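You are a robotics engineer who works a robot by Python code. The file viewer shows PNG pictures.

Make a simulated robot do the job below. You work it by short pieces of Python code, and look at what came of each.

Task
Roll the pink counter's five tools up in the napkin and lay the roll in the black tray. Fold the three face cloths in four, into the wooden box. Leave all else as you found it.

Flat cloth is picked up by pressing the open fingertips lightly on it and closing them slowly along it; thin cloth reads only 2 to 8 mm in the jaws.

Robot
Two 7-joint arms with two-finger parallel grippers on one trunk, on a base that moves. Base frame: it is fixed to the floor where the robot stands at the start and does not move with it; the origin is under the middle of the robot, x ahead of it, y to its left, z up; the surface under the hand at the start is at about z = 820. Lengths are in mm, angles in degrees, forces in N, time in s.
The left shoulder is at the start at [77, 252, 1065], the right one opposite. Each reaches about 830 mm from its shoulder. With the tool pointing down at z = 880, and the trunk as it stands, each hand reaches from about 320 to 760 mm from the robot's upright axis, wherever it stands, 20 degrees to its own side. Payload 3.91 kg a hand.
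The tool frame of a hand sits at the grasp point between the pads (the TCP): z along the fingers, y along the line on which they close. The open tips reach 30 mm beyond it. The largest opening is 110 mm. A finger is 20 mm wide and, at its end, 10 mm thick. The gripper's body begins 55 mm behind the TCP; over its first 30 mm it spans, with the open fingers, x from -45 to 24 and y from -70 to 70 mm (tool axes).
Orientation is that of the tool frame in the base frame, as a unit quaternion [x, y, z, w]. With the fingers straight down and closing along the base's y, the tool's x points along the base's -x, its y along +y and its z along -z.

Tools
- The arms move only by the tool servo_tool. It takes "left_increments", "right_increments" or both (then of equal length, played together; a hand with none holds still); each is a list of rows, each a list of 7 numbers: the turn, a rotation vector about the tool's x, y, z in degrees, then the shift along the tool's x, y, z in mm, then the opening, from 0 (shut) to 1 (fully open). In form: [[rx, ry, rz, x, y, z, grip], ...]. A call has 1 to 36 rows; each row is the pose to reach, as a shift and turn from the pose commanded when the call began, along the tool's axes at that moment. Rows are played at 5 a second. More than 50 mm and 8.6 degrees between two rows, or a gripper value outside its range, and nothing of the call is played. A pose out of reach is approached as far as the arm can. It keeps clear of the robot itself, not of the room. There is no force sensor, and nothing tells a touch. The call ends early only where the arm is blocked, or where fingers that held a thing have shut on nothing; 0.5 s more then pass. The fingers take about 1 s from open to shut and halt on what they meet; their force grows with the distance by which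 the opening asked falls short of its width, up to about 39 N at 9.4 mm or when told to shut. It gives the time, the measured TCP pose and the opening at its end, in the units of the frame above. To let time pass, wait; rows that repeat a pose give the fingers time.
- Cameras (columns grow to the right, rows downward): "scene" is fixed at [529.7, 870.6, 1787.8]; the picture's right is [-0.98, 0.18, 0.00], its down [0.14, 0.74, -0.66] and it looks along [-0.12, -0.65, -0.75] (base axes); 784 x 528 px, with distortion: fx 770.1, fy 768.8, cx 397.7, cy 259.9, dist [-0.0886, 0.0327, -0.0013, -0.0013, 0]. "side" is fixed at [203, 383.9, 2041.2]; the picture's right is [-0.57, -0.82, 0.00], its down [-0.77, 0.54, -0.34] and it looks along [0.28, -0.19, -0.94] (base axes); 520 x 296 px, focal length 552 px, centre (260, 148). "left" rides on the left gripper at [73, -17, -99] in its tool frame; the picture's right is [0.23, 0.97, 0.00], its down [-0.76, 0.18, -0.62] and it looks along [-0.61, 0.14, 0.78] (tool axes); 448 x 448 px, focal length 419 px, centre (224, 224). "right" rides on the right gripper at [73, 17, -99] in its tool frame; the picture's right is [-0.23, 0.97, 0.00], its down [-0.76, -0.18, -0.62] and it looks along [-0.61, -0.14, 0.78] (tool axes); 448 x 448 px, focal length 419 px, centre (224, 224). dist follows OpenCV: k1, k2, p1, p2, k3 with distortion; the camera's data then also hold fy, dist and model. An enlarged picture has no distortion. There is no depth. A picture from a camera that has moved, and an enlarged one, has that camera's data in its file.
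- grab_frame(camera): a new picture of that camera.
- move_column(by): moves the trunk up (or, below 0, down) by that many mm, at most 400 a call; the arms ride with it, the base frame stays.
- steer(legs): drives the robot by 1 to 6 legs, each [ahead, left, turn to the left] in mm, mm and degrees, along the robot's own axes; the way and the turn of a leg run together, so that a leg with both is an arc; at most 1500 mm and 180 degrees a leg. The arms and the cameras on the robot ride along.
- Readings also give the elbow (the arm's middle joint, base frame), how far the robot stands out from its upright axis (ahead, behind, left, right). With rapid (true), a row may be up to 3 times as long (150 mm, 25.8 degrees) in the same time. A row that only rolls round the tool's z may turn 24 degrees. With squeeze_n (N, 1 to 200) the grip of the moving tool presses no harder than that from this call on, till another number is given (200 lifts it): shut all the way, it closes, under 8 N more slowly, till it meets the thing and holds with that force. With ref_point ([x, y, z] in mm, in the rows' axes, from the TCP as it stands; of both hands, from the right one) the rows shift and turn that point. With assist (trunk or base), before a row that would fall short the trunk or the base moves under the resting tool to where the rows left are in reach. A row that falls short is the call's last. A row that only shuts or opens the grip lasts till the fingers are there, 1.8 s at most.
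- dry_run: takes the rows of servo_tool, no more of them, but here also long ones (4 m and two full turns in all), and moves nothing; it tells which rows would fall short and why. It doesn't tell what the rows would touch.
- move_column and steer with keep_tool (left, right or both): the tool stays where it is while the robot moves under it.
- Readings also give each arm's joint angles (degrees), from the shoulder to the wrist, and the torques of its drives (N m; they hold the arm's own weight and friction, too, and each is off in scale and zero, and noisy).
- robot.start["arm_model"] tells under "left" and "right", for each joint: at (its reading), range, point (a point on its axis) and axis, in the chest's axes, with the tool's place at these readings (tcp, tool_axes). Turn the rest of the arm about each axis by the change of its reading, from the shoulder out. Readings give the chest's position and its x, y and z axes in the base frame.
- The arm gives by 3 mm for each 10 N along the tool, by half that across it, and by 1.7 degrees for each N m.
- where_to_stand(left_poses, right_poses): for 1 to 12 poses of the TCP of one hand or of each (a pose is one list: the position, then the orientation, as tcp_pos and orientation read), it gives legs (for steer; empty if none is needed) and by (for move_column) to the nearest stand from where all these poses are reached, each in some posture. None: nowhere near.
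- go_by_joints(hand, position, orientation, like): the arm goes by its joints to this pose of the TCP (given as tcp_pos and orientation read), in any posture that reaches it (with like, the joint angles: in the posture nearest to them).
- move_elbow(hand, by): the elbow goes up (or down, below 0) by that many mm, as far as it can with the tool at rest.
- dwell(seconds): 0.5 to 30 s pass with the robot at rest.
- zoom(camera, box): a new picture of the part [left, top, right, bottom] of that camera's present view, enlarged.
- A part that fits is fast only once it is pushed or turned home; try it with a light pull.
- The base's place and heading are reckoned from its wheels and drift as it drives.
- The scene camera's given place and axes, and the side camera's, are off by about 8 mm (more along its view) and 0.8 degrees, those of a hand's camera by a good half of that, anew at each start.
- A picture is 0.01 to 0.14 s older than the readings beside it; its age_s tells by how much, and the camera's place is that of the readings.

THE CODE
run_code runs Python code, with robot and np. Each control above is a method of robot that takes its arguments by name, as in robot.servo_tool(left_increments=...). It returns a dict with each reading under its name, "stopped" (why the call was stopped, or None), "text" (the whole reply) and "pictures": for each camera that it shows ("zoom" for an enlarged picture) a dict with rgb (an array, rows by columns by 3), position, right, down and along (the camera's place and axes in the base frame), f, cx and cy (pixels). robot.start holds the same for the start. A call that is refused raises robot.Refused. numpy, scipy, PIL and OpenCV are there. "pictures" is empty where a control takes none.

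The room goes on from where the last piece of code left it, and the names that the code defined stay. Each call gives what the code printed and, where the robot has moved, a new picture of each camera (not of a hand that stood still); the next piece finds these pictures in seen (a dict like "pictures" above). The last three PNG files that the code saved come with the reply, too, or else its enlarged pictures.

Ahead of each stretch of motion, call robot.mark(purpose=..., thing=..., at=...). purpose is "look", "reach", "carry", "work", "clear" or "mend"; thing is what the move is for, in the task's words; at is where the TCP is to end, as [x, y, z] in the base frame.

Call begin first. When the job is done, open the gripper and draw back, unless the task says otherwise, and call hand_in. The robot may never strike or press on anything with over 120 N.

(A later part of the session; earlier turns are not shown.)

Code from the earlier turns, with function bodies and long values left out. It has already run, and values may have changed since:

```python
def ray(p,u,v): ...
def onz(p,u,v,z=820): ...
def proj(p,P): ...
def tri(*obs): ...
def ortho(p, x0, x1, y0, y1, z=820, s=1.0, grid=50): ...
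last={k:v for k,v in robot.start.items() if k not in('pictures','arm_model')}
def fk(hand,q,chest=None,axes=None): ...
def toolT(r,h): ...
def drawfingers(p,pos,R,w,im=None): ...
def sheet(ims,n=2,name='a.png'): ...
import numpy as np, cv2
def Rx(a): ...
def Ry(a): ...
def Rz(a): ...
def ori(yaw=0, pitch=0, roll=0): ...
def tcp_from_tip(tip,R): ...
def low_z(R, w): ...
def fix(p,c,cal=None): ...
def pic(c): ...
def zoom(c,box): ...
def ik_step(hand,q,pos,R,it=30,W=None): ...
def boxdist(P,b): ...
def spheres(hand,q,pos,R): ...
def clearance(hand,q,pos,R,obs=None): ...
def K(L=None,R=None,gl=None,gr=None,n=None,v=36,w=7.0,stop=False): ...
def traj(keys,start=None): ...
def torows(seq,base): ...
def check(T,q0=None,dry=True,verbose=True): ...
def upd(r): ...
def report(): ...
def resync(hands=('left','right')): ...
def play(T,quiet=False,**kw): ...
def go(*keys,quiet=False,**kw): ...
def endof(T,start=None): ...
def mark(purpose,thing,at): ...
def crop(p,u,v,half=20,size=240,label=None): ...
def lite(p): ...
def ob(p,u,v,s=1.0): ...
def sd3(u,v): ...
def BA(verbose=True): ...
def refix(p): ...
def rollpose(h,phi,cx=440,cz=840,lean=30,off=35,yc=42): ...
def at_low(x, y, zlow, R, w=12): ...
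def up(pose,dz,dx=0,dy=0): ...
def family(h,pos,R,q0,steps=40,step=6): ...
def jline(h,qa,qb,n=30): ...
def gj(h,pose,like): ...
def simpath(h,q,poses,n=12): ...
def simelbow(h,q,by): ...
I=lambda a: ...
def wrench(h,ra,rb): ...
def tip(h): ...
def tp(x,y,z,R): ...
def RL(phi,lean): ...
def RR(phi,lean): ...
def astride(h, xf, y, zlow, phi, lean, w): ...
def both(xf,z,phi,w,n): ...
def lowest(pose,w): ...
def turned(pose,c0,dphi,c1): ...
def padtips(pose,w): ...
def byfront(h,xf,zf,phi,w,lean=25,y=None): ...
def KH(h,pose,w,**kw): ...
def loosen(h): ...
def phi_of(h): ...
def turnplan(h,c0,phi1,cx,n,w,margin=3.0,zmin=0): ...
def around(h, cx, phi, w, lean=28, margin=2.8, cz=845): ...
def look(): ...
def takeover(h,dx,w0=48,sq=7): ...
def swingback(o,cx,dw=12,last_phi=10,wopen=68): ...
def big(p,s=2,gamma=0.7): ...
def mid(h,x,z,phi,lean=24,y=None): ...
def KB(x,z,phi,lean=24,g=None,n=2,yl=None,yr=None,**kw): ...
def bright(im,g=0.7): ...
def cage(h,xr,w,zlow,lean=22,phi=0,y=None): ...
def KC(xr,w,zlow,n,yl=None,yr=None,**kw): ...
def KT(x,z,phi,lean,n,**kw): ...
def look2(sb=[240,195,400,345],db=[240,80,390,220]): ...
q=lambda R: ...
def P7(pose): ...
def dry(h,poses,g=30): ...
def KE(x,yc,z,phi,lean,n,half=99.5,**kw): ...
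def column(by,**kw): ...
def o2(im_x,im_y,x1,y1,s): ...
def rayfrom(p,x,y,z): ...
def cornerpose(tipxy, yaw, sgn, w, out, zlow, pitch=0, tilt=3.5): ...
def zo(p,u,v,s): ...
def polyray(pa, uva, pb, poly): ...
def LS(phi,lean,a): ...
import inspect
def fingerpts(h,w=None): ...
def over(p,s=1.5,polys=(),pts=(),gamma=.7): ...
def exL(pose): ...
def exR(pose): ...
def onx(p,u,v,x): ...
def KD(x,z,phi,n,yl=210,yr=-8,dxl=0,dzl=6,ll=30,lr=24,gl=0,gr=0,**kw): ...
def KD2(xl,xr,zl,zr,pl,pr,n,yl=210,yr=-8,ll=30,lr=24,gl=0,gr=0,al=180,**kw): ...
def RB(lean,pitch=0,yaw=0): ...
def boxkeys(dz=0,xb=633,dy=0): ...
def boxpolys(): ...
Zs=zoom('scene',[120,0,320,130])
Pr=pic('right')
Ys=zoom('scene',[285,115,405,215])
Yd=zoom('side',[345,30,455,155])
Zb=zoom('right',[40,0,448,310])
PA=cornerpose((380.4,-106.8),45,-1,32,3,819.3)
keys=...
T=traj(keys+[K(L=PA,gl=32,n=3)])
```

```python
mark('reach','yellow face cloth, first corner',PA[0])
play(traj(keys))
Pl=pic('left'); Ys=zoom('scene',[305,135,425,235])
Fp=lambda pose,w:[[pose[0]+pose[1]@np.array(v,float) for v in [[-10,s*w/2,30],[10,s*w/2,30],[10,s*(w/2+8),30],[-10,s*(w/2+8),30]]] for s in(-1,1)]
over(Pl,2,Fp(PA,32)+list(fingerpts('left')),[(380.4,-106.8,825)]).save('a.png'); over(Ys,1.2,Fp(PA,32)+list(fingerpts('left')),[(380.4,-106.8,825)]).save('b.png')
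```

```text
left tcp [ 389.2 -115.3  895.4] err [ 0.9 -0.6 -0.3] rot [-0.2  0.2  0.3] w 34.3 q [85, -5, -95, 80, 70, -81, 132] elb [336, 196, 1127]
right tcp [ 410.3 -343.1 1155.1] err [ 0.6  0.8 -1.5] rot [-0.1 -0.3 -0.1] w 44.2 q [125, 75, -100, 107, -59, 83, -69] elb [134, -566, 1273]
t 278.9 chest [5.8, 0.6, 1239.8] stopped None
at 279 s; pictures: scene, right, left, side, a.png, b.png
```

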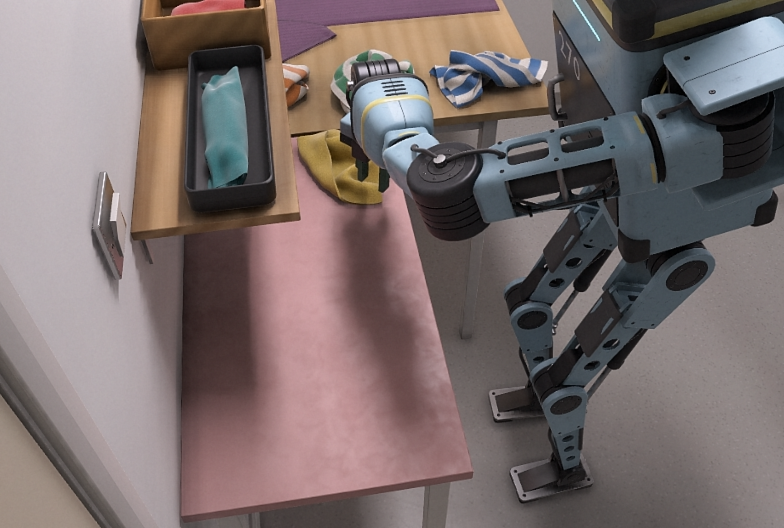

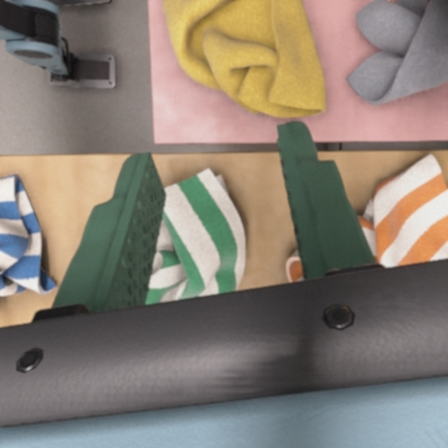

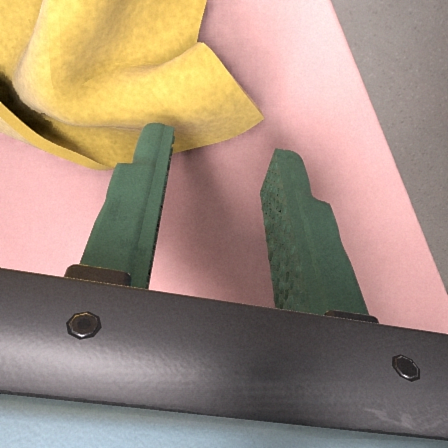

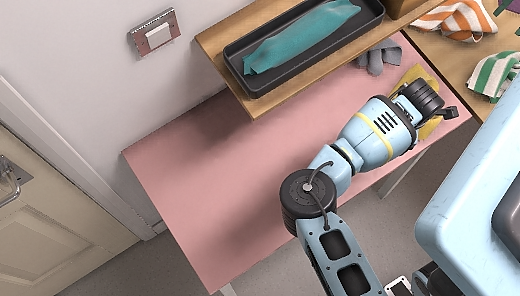

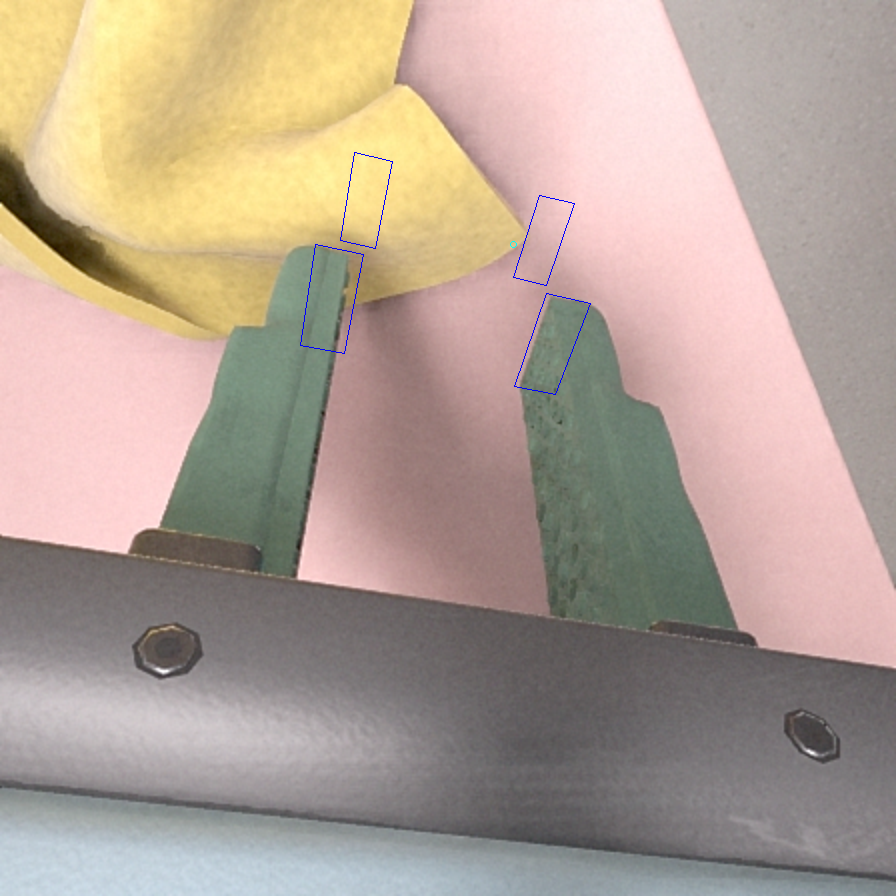

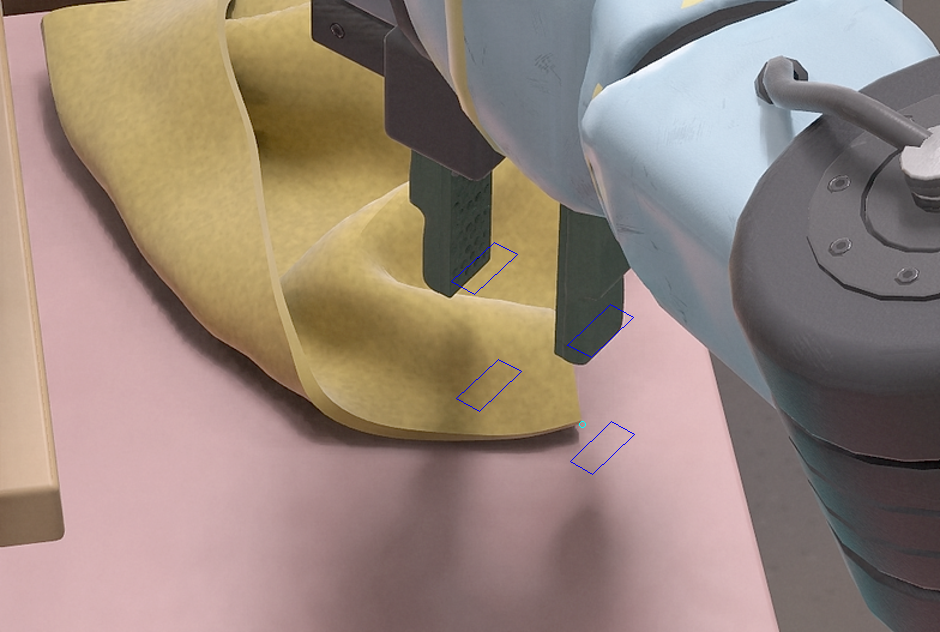

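```python
cA=onz(*zo(Pl,526,236,2),825); print(cA)
PA=cornerpose(cA[:2],45,-1,33,3.5,819.5)
mark('reach','yellow face cloth, first corner',PA[0])
play(traj([K(L=up(PA,9),gl=33,n=2),K(L=PA,gl=33,n=2,stop=True)]))
print('err z',last['left_tcp_pos'][2]-PA[0][2] if 'left_tcp_pos' in last else '')
over(pic('left'),2).save('a.png')
```

```text
[ 377.  -107.2  825. ]
left tcp [ 385.9 -115.6  853.6] err [ 1.  -0.5  2.7] rot [-0.4 -0.1  0.3] w 31.3 q [80, -5, -97, 77, 66, -78, 131] elb [326, 192, 1104]
right tcp [ 410.  -343.5 1155.2] err [ 0.3  0.4 -1.4] rot [-0.2 -0.3 -0.1] w 44.2 q [125, 75, -100, 107, -59, 83, -69] elb [134, -566, 1273]
t 280.1 chest [5.3, 0.3, 1240.0] stopped None
err z 2.6602668287400775
at 280 s; pictures: scene, left, side, a.png
```

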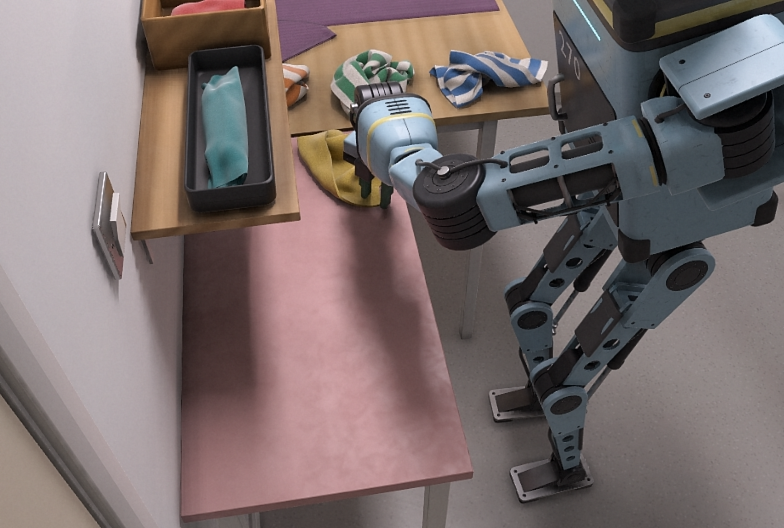

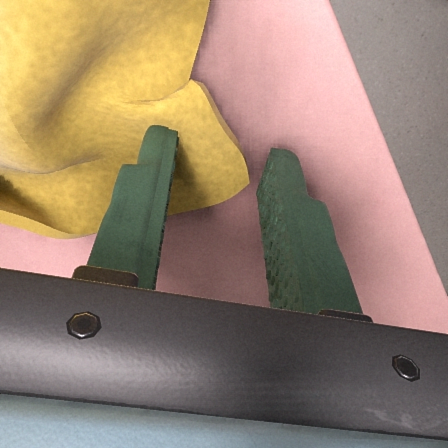

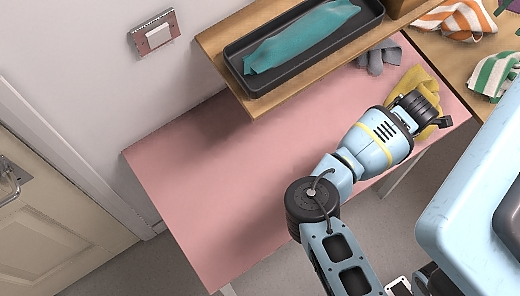

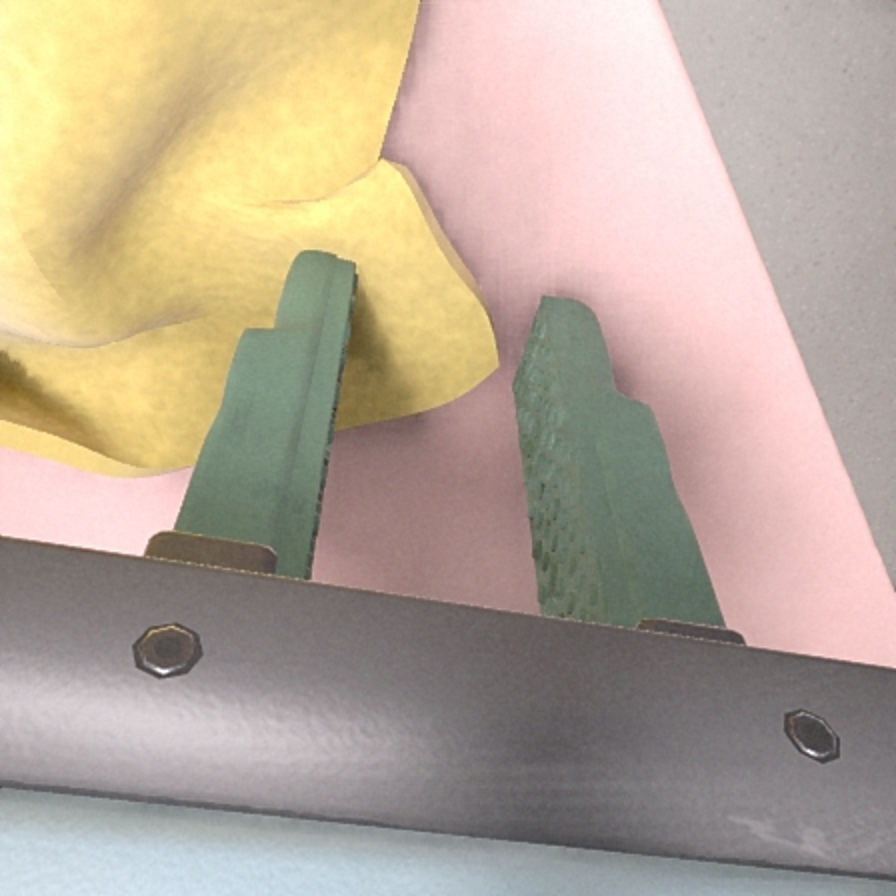

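```python
play(traj([K(L=PA,gl=0,n=8),K(L=PA,gl=0,n=1)]),squeeze_n=30)
big(zoom('left',[110,40,330,260]),2).save('a.png'); big(zoom('scene',[330,165,410,225]),1.2).save('b.png')
```

```text
left tcp [ 385.9 -116.7  854.3] err [ 1.  -1.6  3.4] rot [-0.2 -0.3  0.3] w 2.7 q [81, -6, -98, 77, 67, -77, 132] elb [328, 190, 1108]
right tcp [ 410.  -343.5 1155.4] err [ 0.3  0.4 -1.2] rot [-0.2 -0.3 -0.1] w 44.2 q [125, 75, -100, 107, -59, 83, -69] elb [134, -566, 1273]
t 283.7 chest [5.3, 0.2, 1239.9] stopped None
at 284 s; pictures: scene, left, side, a.png, b.png
```

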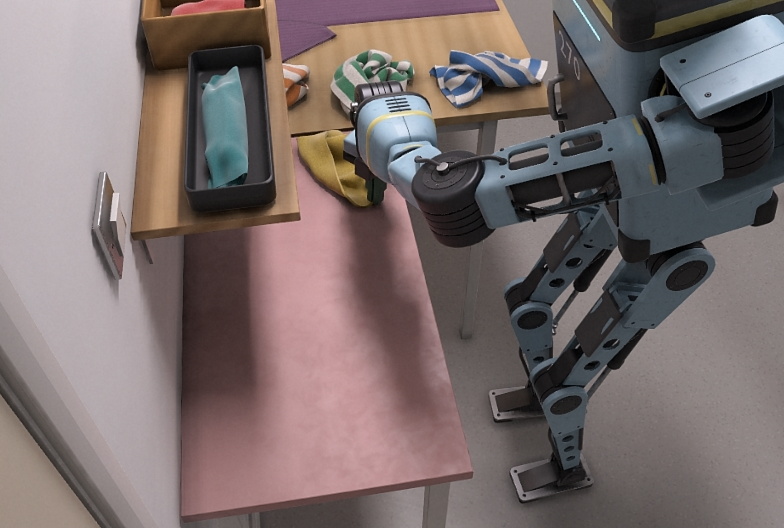

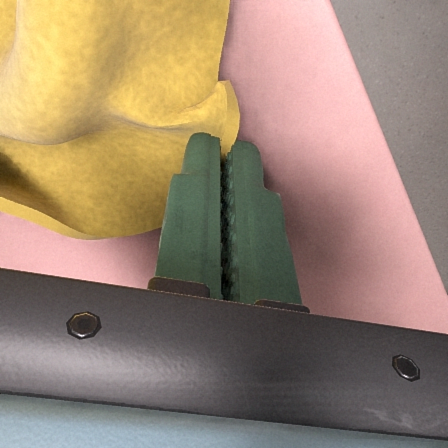

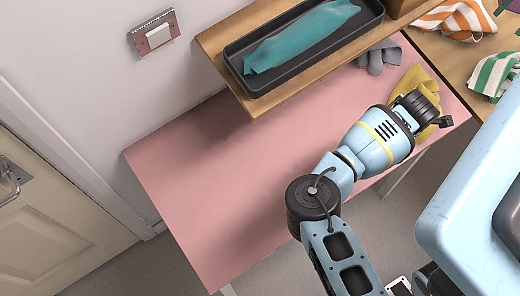

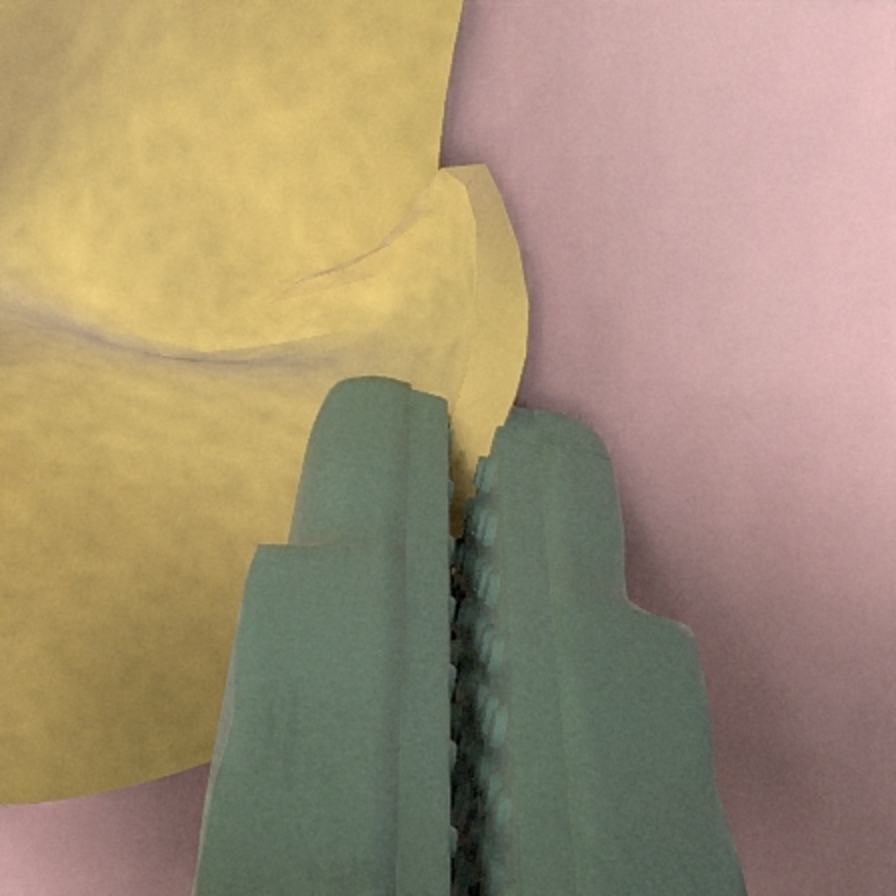

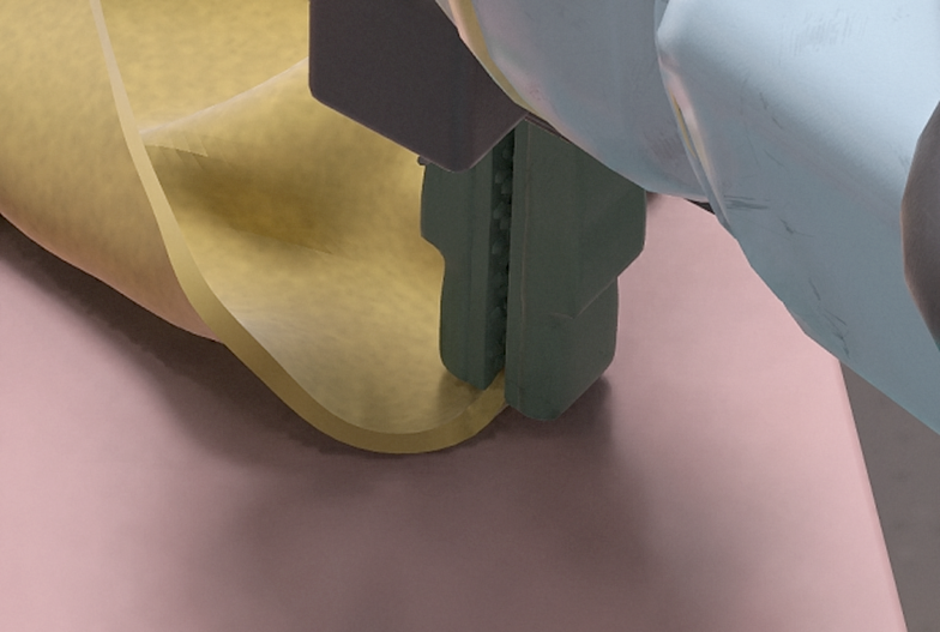

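```python
H1=tp(435,135,1205,LS(-8,16,130))
keys=[K(L=up(PA,60,6,-4),R=tp(410,-335,1122,RR(-4,33)),gl=0,gr=45,n=3),
      K(L=tp(415,-20,1080,LS(-4,8,133)),R=tp(410,-290,1070,RR(-2,55)),gl=0,gr=45,n=7),
      K(L=H1,R=tp(415,-110,1005,RR(0,80)),gl=0,gr=45,n=8)]
T=traj(keys); check(T)
mark('work','yellow face cloth, lift to hang',H1[0]); play(T)
Zs=zoom('scene',[270,90,480,340]);Zd=zoom('side',[250,50,420,210]);Pr=pic('right');Pl=pic('left')
big(Zs,1.5).save('a.png');big(Zd,2.5).save('b.png');sheet([big(Pl,1.5),big(Pr,1.5)],2,'c.png')
```

```text
left 18 rows; ikerr 0.2 q [107, 40, -62, 108, 101, -100, 111] elbow [296, 444, 1267] {'shelf': (58, 'body', 7)}
right 18 rows; ikerr 0.2 q [85, 59, -100, 104, -6, 41, -113] elbow [210, -521, 1167] {'shelf': (43, 'body', 14)}
dry: every row is in reach
left tcp [ 430.2  143.4 1233.9] err [-0.8  0.1  0.3] rot [-0.2 -0.1  0.4] w 2.7 q [107, 40, -62, 108, 100, -100, 111] elb [297, 444, 1266]
right tcp [ 415.6 -139.8 1009.3] err [ 0.6 -0.3 -0.9] rot [-0.4 -0.2  0.1] w 44.2 q [85, 59, -100, 104, -6, 41, -112] elb [212, -521, 1168]
t 287.9 chest [5.6, 0.1, 1239.8] stopped None
at 288 s; pictures: scene, right, left, side, a.png, b.png, c.png
```

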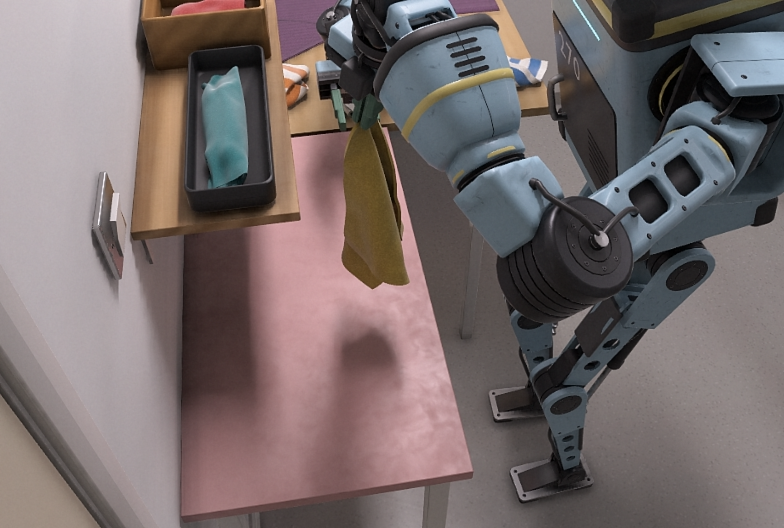

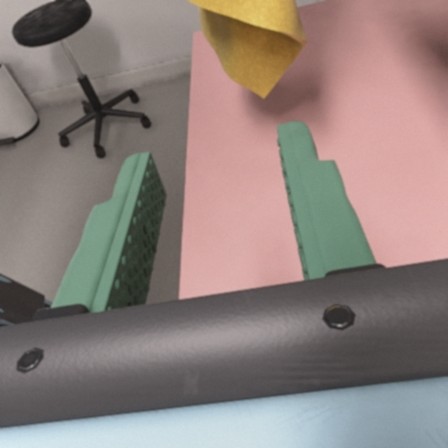

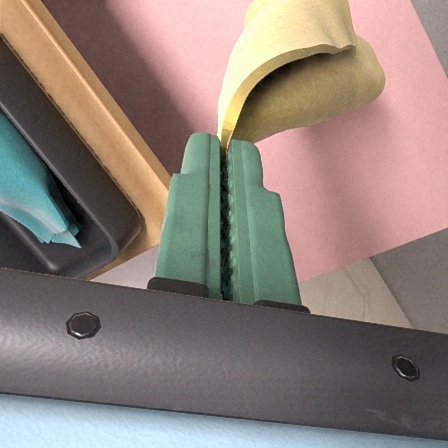

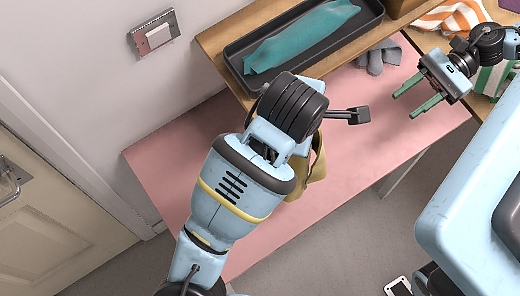

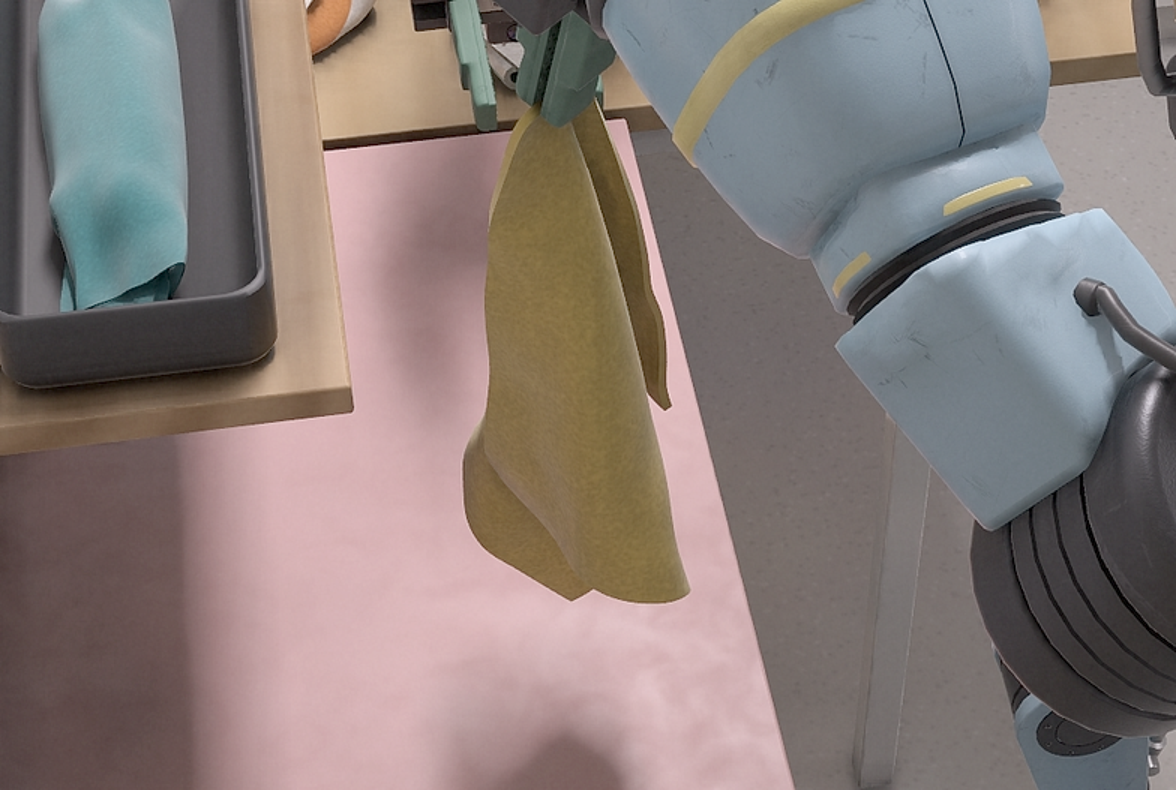

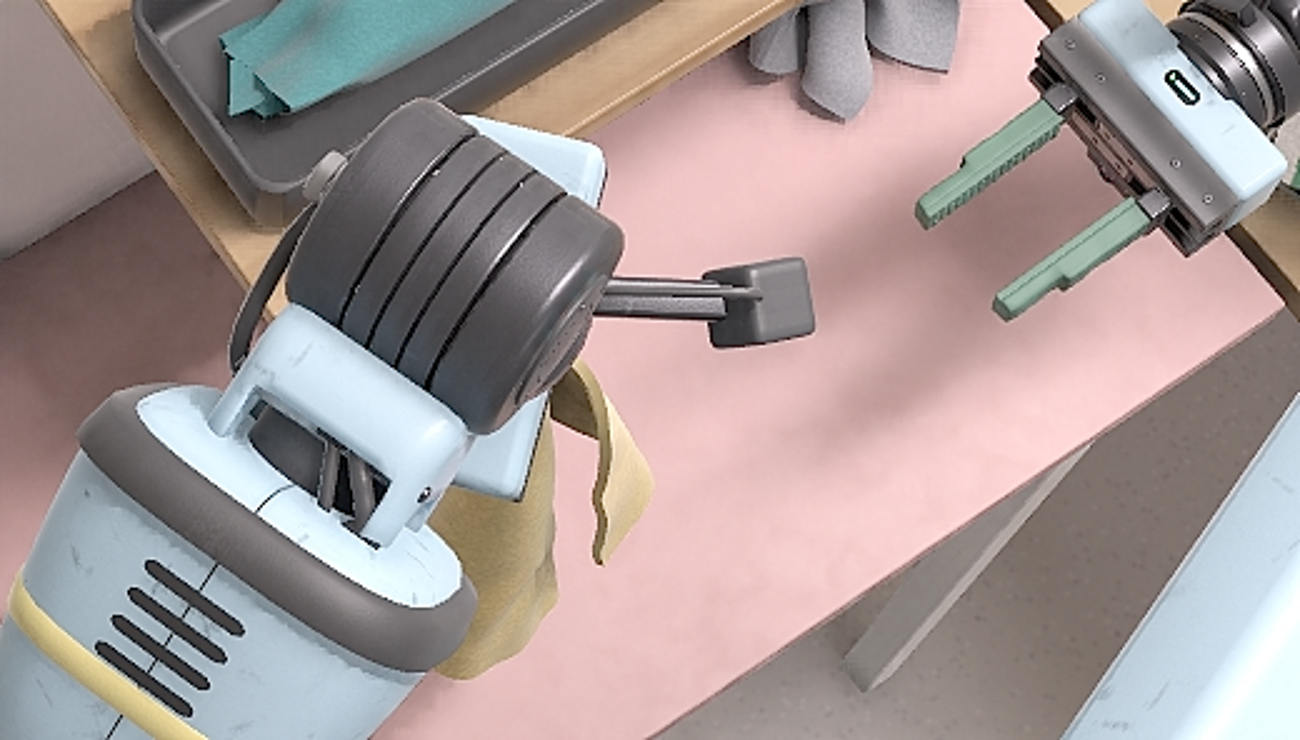

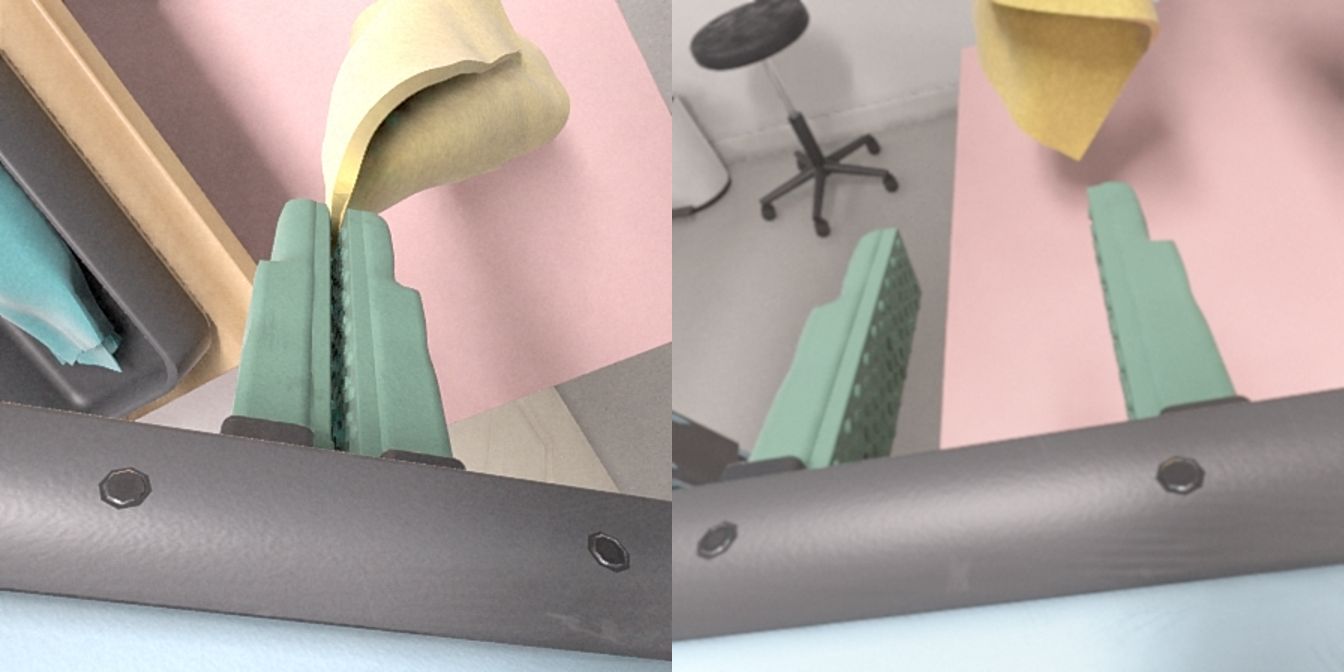

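```python
E,e=tri(zo(Zs,669,408,1.5),zo(Zd,600,563,2.5),zo(Pl,520,57,1.5)); print(E,e)
print('bottom',tri(zo(Zs,572,600,1.5),zo(Pr,1079-672,160,1.5)))
for z in (960,975,990): print('flap lower edge',z,onz(*zo(Zd,654,487,2.5),z),onz(*zo(Zd,628,525,2.5),z))
Zs2=zoom('scene',[330,140,430,300]); Zd2=zoom('side',[285,125,350,210]); Zl=zoom('left',[200,0,400,160]); Zr=zoom('right',[160,0,330,110])
sheet([big(Zs2,1.5),big(Zd2,2.5)],2,'a.png'); sheet([big(Zl,1.6),big(Zr,1.6)],2,'b.png')
```

```text
[ 389.7  128.4 1027.5] [6.1, 15.8, 11.2]
bottom (array([437.7, 110.4, 874.8]), [3.4, 3.4])
flap lower edge 960 [412.7  53.7 960. ] [404.8  74.  960. ]
flap lower edge 975 [409.8  58.3 975. ] [402.1  78.3 975. ]
flap lower edge 990 [406.9  62.8 990. ] [399.3  82.6 990. ]
at 292 s; pictures: b.png
```

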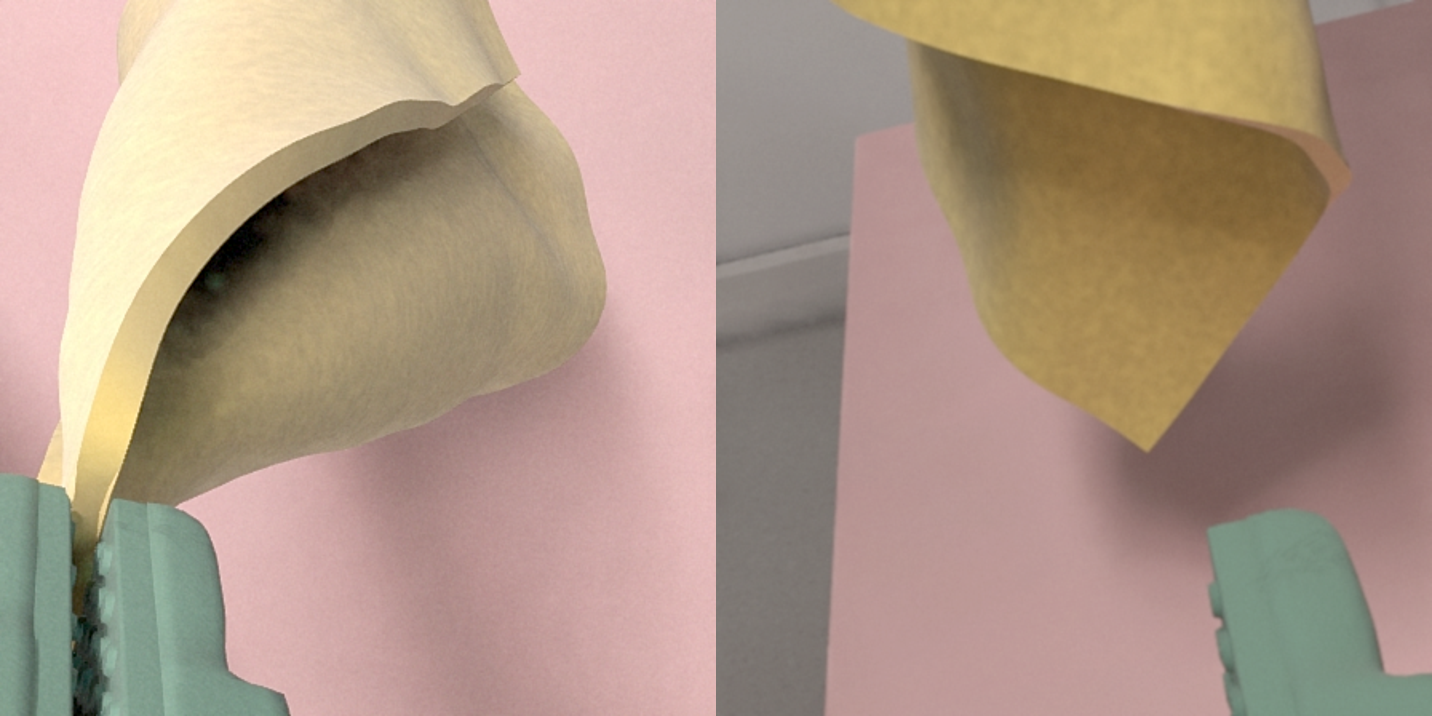

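```python
Zs=zoom('scene',[310,130,450,300]); Zd=zoom('side',[270,115,370,215]); Pl=pic('left'); Pr=pic('right')
print(Zs['rgb'].shape,Zd['rgb'].shape)
big(Zs,1.5).save('a.png'); big(Zd,2.5).save('b.png'); sheet([big(Pl,1.5),big(Pr,1.5)],2,'c.png')
```

```text
(527, 784, 3) (296, 520, 3)
at 293 s; pictures: a.png, b.png, c.png
```

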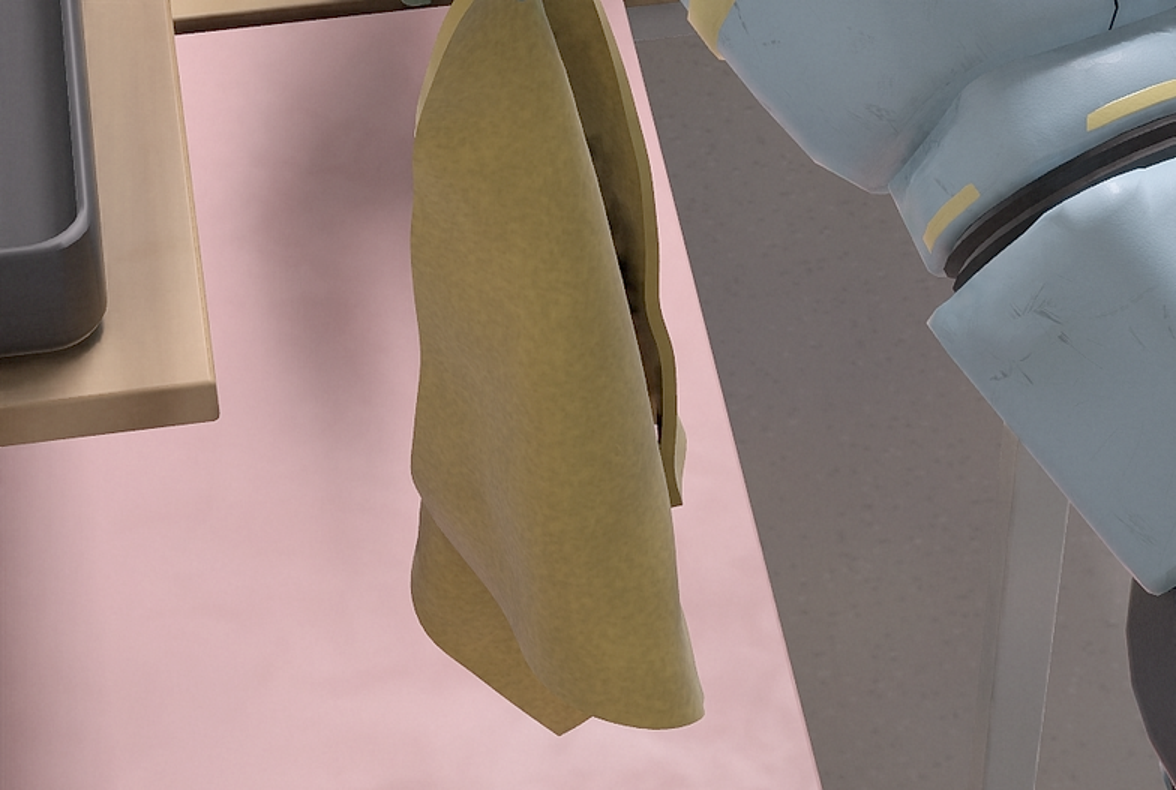

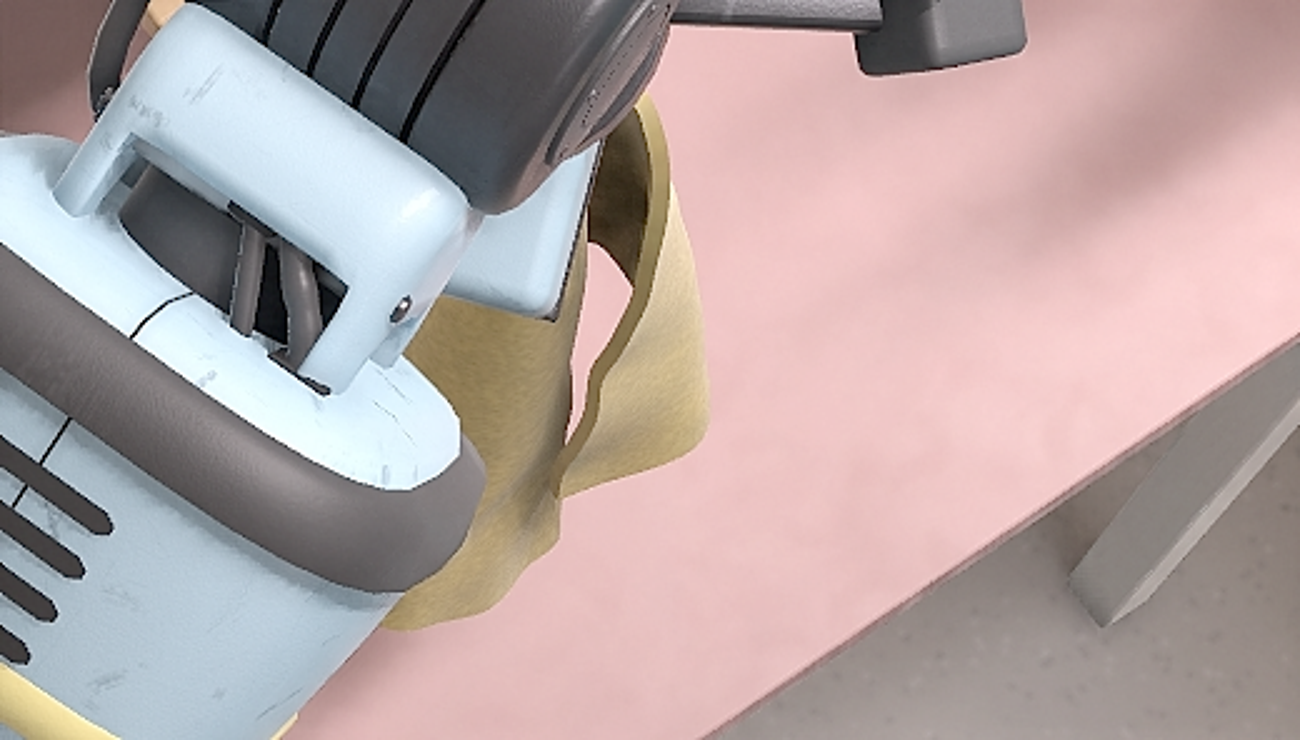

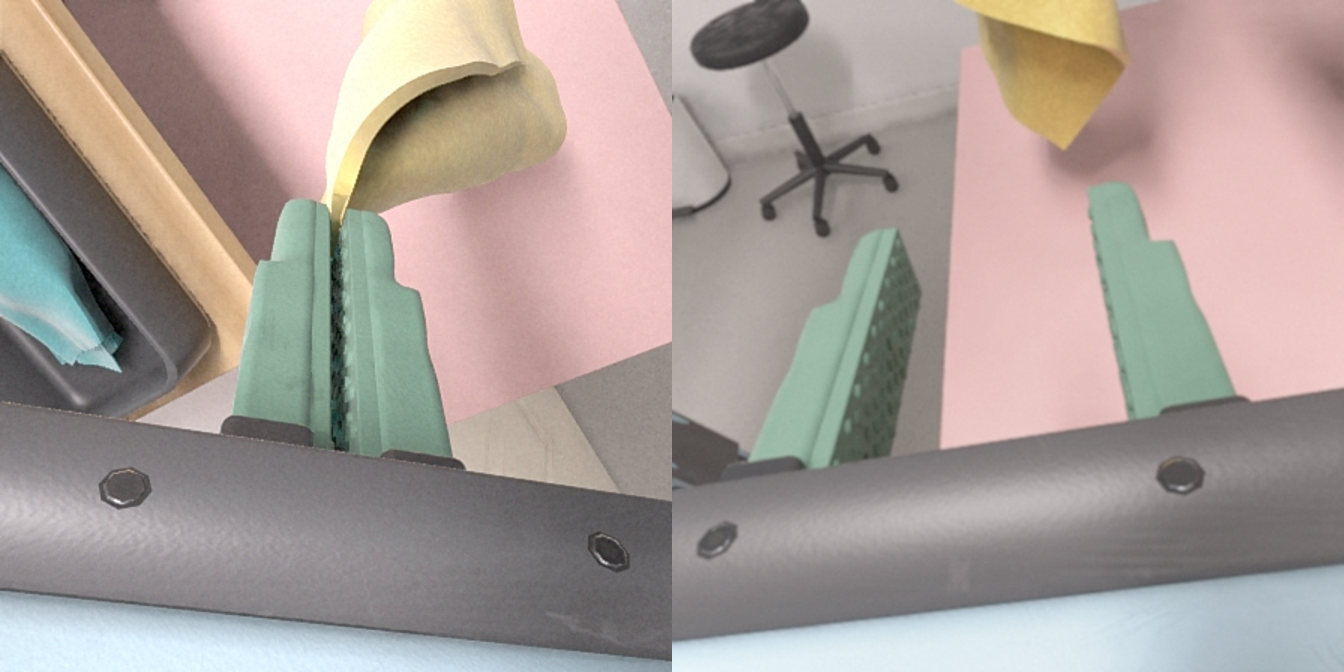

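```python
E,e=tri(zo(Zs,678,505,1.5),zo(Zd,558,495,2.5),zo(Pl,524,63,1.5)); print(E,e)
print(tri(zo(Zs,678,505,1.5),zo(Pl,524,63,1.5)),tri(zo(Zs,678,505,1.5),zo(Zd,558,495,2.5)))
print('bottom',tri(zo(Zs,560,735,1.5),zo(Pr,1064-672,150,1.5)))
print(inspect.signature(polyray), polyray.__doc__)
# upper edge: intersect rays of the side view with the scene-view polyline
def match(p1,uv1,s1,p2,poly2,s2):
    best=None
    P=np.array(poly2,float); 
    for i in range(len(P)-1):
        for t in np.linspace(0,1,30):
            u,v=P[i]*(1-t)+P[i+1]*t
            X,e=tri(zo(p1,*uv1,s1),zo(p2,u,v,s2))
            if best is None or sum(e)<best[1]: best=(X,sum(e))
    return best
edge_s=[(600,0),(630,90),(648,190),(655,300),(670,360),(671,450),(678,505)]
for uv in [(556,470),(590,410),(600,365),(640,300),(658,200)]: print(uv,match(Zd,uv,2.5,Zs,edge_s,1.5))
low_r=[(957-672,0),(1000-672,20),(1060-672,36),(1110-672,50),(1127-672,65)]
for uv in [(600,482),(650,468),(690,450),(708,420)]: print(uv,match(Zd,uv,2.5,Pr,[(240,-25)]+low_r,1.5))
```

```text
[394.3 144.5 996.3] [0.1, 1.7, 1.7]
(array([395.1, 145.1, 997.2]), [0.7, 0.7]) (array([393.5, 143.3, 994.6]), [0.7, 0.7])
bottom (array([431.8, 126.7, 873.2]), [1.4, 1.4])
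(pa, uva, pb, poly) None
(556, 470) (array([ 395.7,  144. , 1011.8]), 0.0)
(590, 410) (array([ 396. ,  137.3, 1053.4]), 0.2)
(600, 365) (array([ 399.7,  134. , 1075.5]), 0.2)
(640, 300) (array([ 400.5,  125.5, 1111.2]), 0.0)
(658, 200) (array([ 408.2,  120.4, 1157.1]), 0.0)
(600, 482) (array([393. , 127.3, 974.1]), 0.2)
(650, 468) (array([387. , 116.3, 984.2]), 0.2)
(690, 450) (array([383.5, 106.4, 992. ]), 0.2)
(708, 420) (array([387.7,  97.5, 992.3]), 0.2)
at 293 s; pictures: none, as the robot has not moved
```

```python
H2=tp(398,137,1205,LS(-8,16,125))
Rw=tp(428,0,1008,RR(0,86))
T=traj([K(L=H2,R=Rw,gl=0,gr=45,n=6)]); check(T)
mark('reach','yellow face cloth, second corner',Rw[0]); play(T)
import time; time.sleep(2)
Zs=zoom('scene',[330,130,470,300]); Zd=zoom('side',[270,115,400,225]); Pl=pic('left'); Pr=pic('right')
big(Zs,1.5).save('a.png'); big(Zd,2.5).save('b.png'); sheet([big(Pl,1.5),big(Pr,1.5)],2,'c.png')
```

```text
left 6 rows; ikerr 0.1 q [107, 42, -60, 116, 103, -100, 111] elbow [288, 456, 1265] {}
right 6 rows; ikerr 0.1 q [79, 44, -95, 100, -1, 31, -117] elbow [262, -460, 1125] {'shelf': (52, 'body', 3)}
dry: every row is in reach
left tcp [ 393.8  145.3 1233.3] err [-0.2  0.  -0.3] rot [-0.3  0.1  0.1] w 2.7 q [107, 42, -60, 116, 103, -100, 111] elb [289, 456, 1264]
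right tcp [ 428.3  -30.1 1007.8] err [ 0.3 -0.2 -2.3] rot [-0.  -0.2  0.1] w 44.2 q [79, 43, -94, 100, -1, 32, -117] elb [263, -459, 1123]
t 294.9 chest [6.0, 0.2, 1239.3] stopped None
at 297 s; pictures: scene, right, left, side, a.png, b.png, c.png
```

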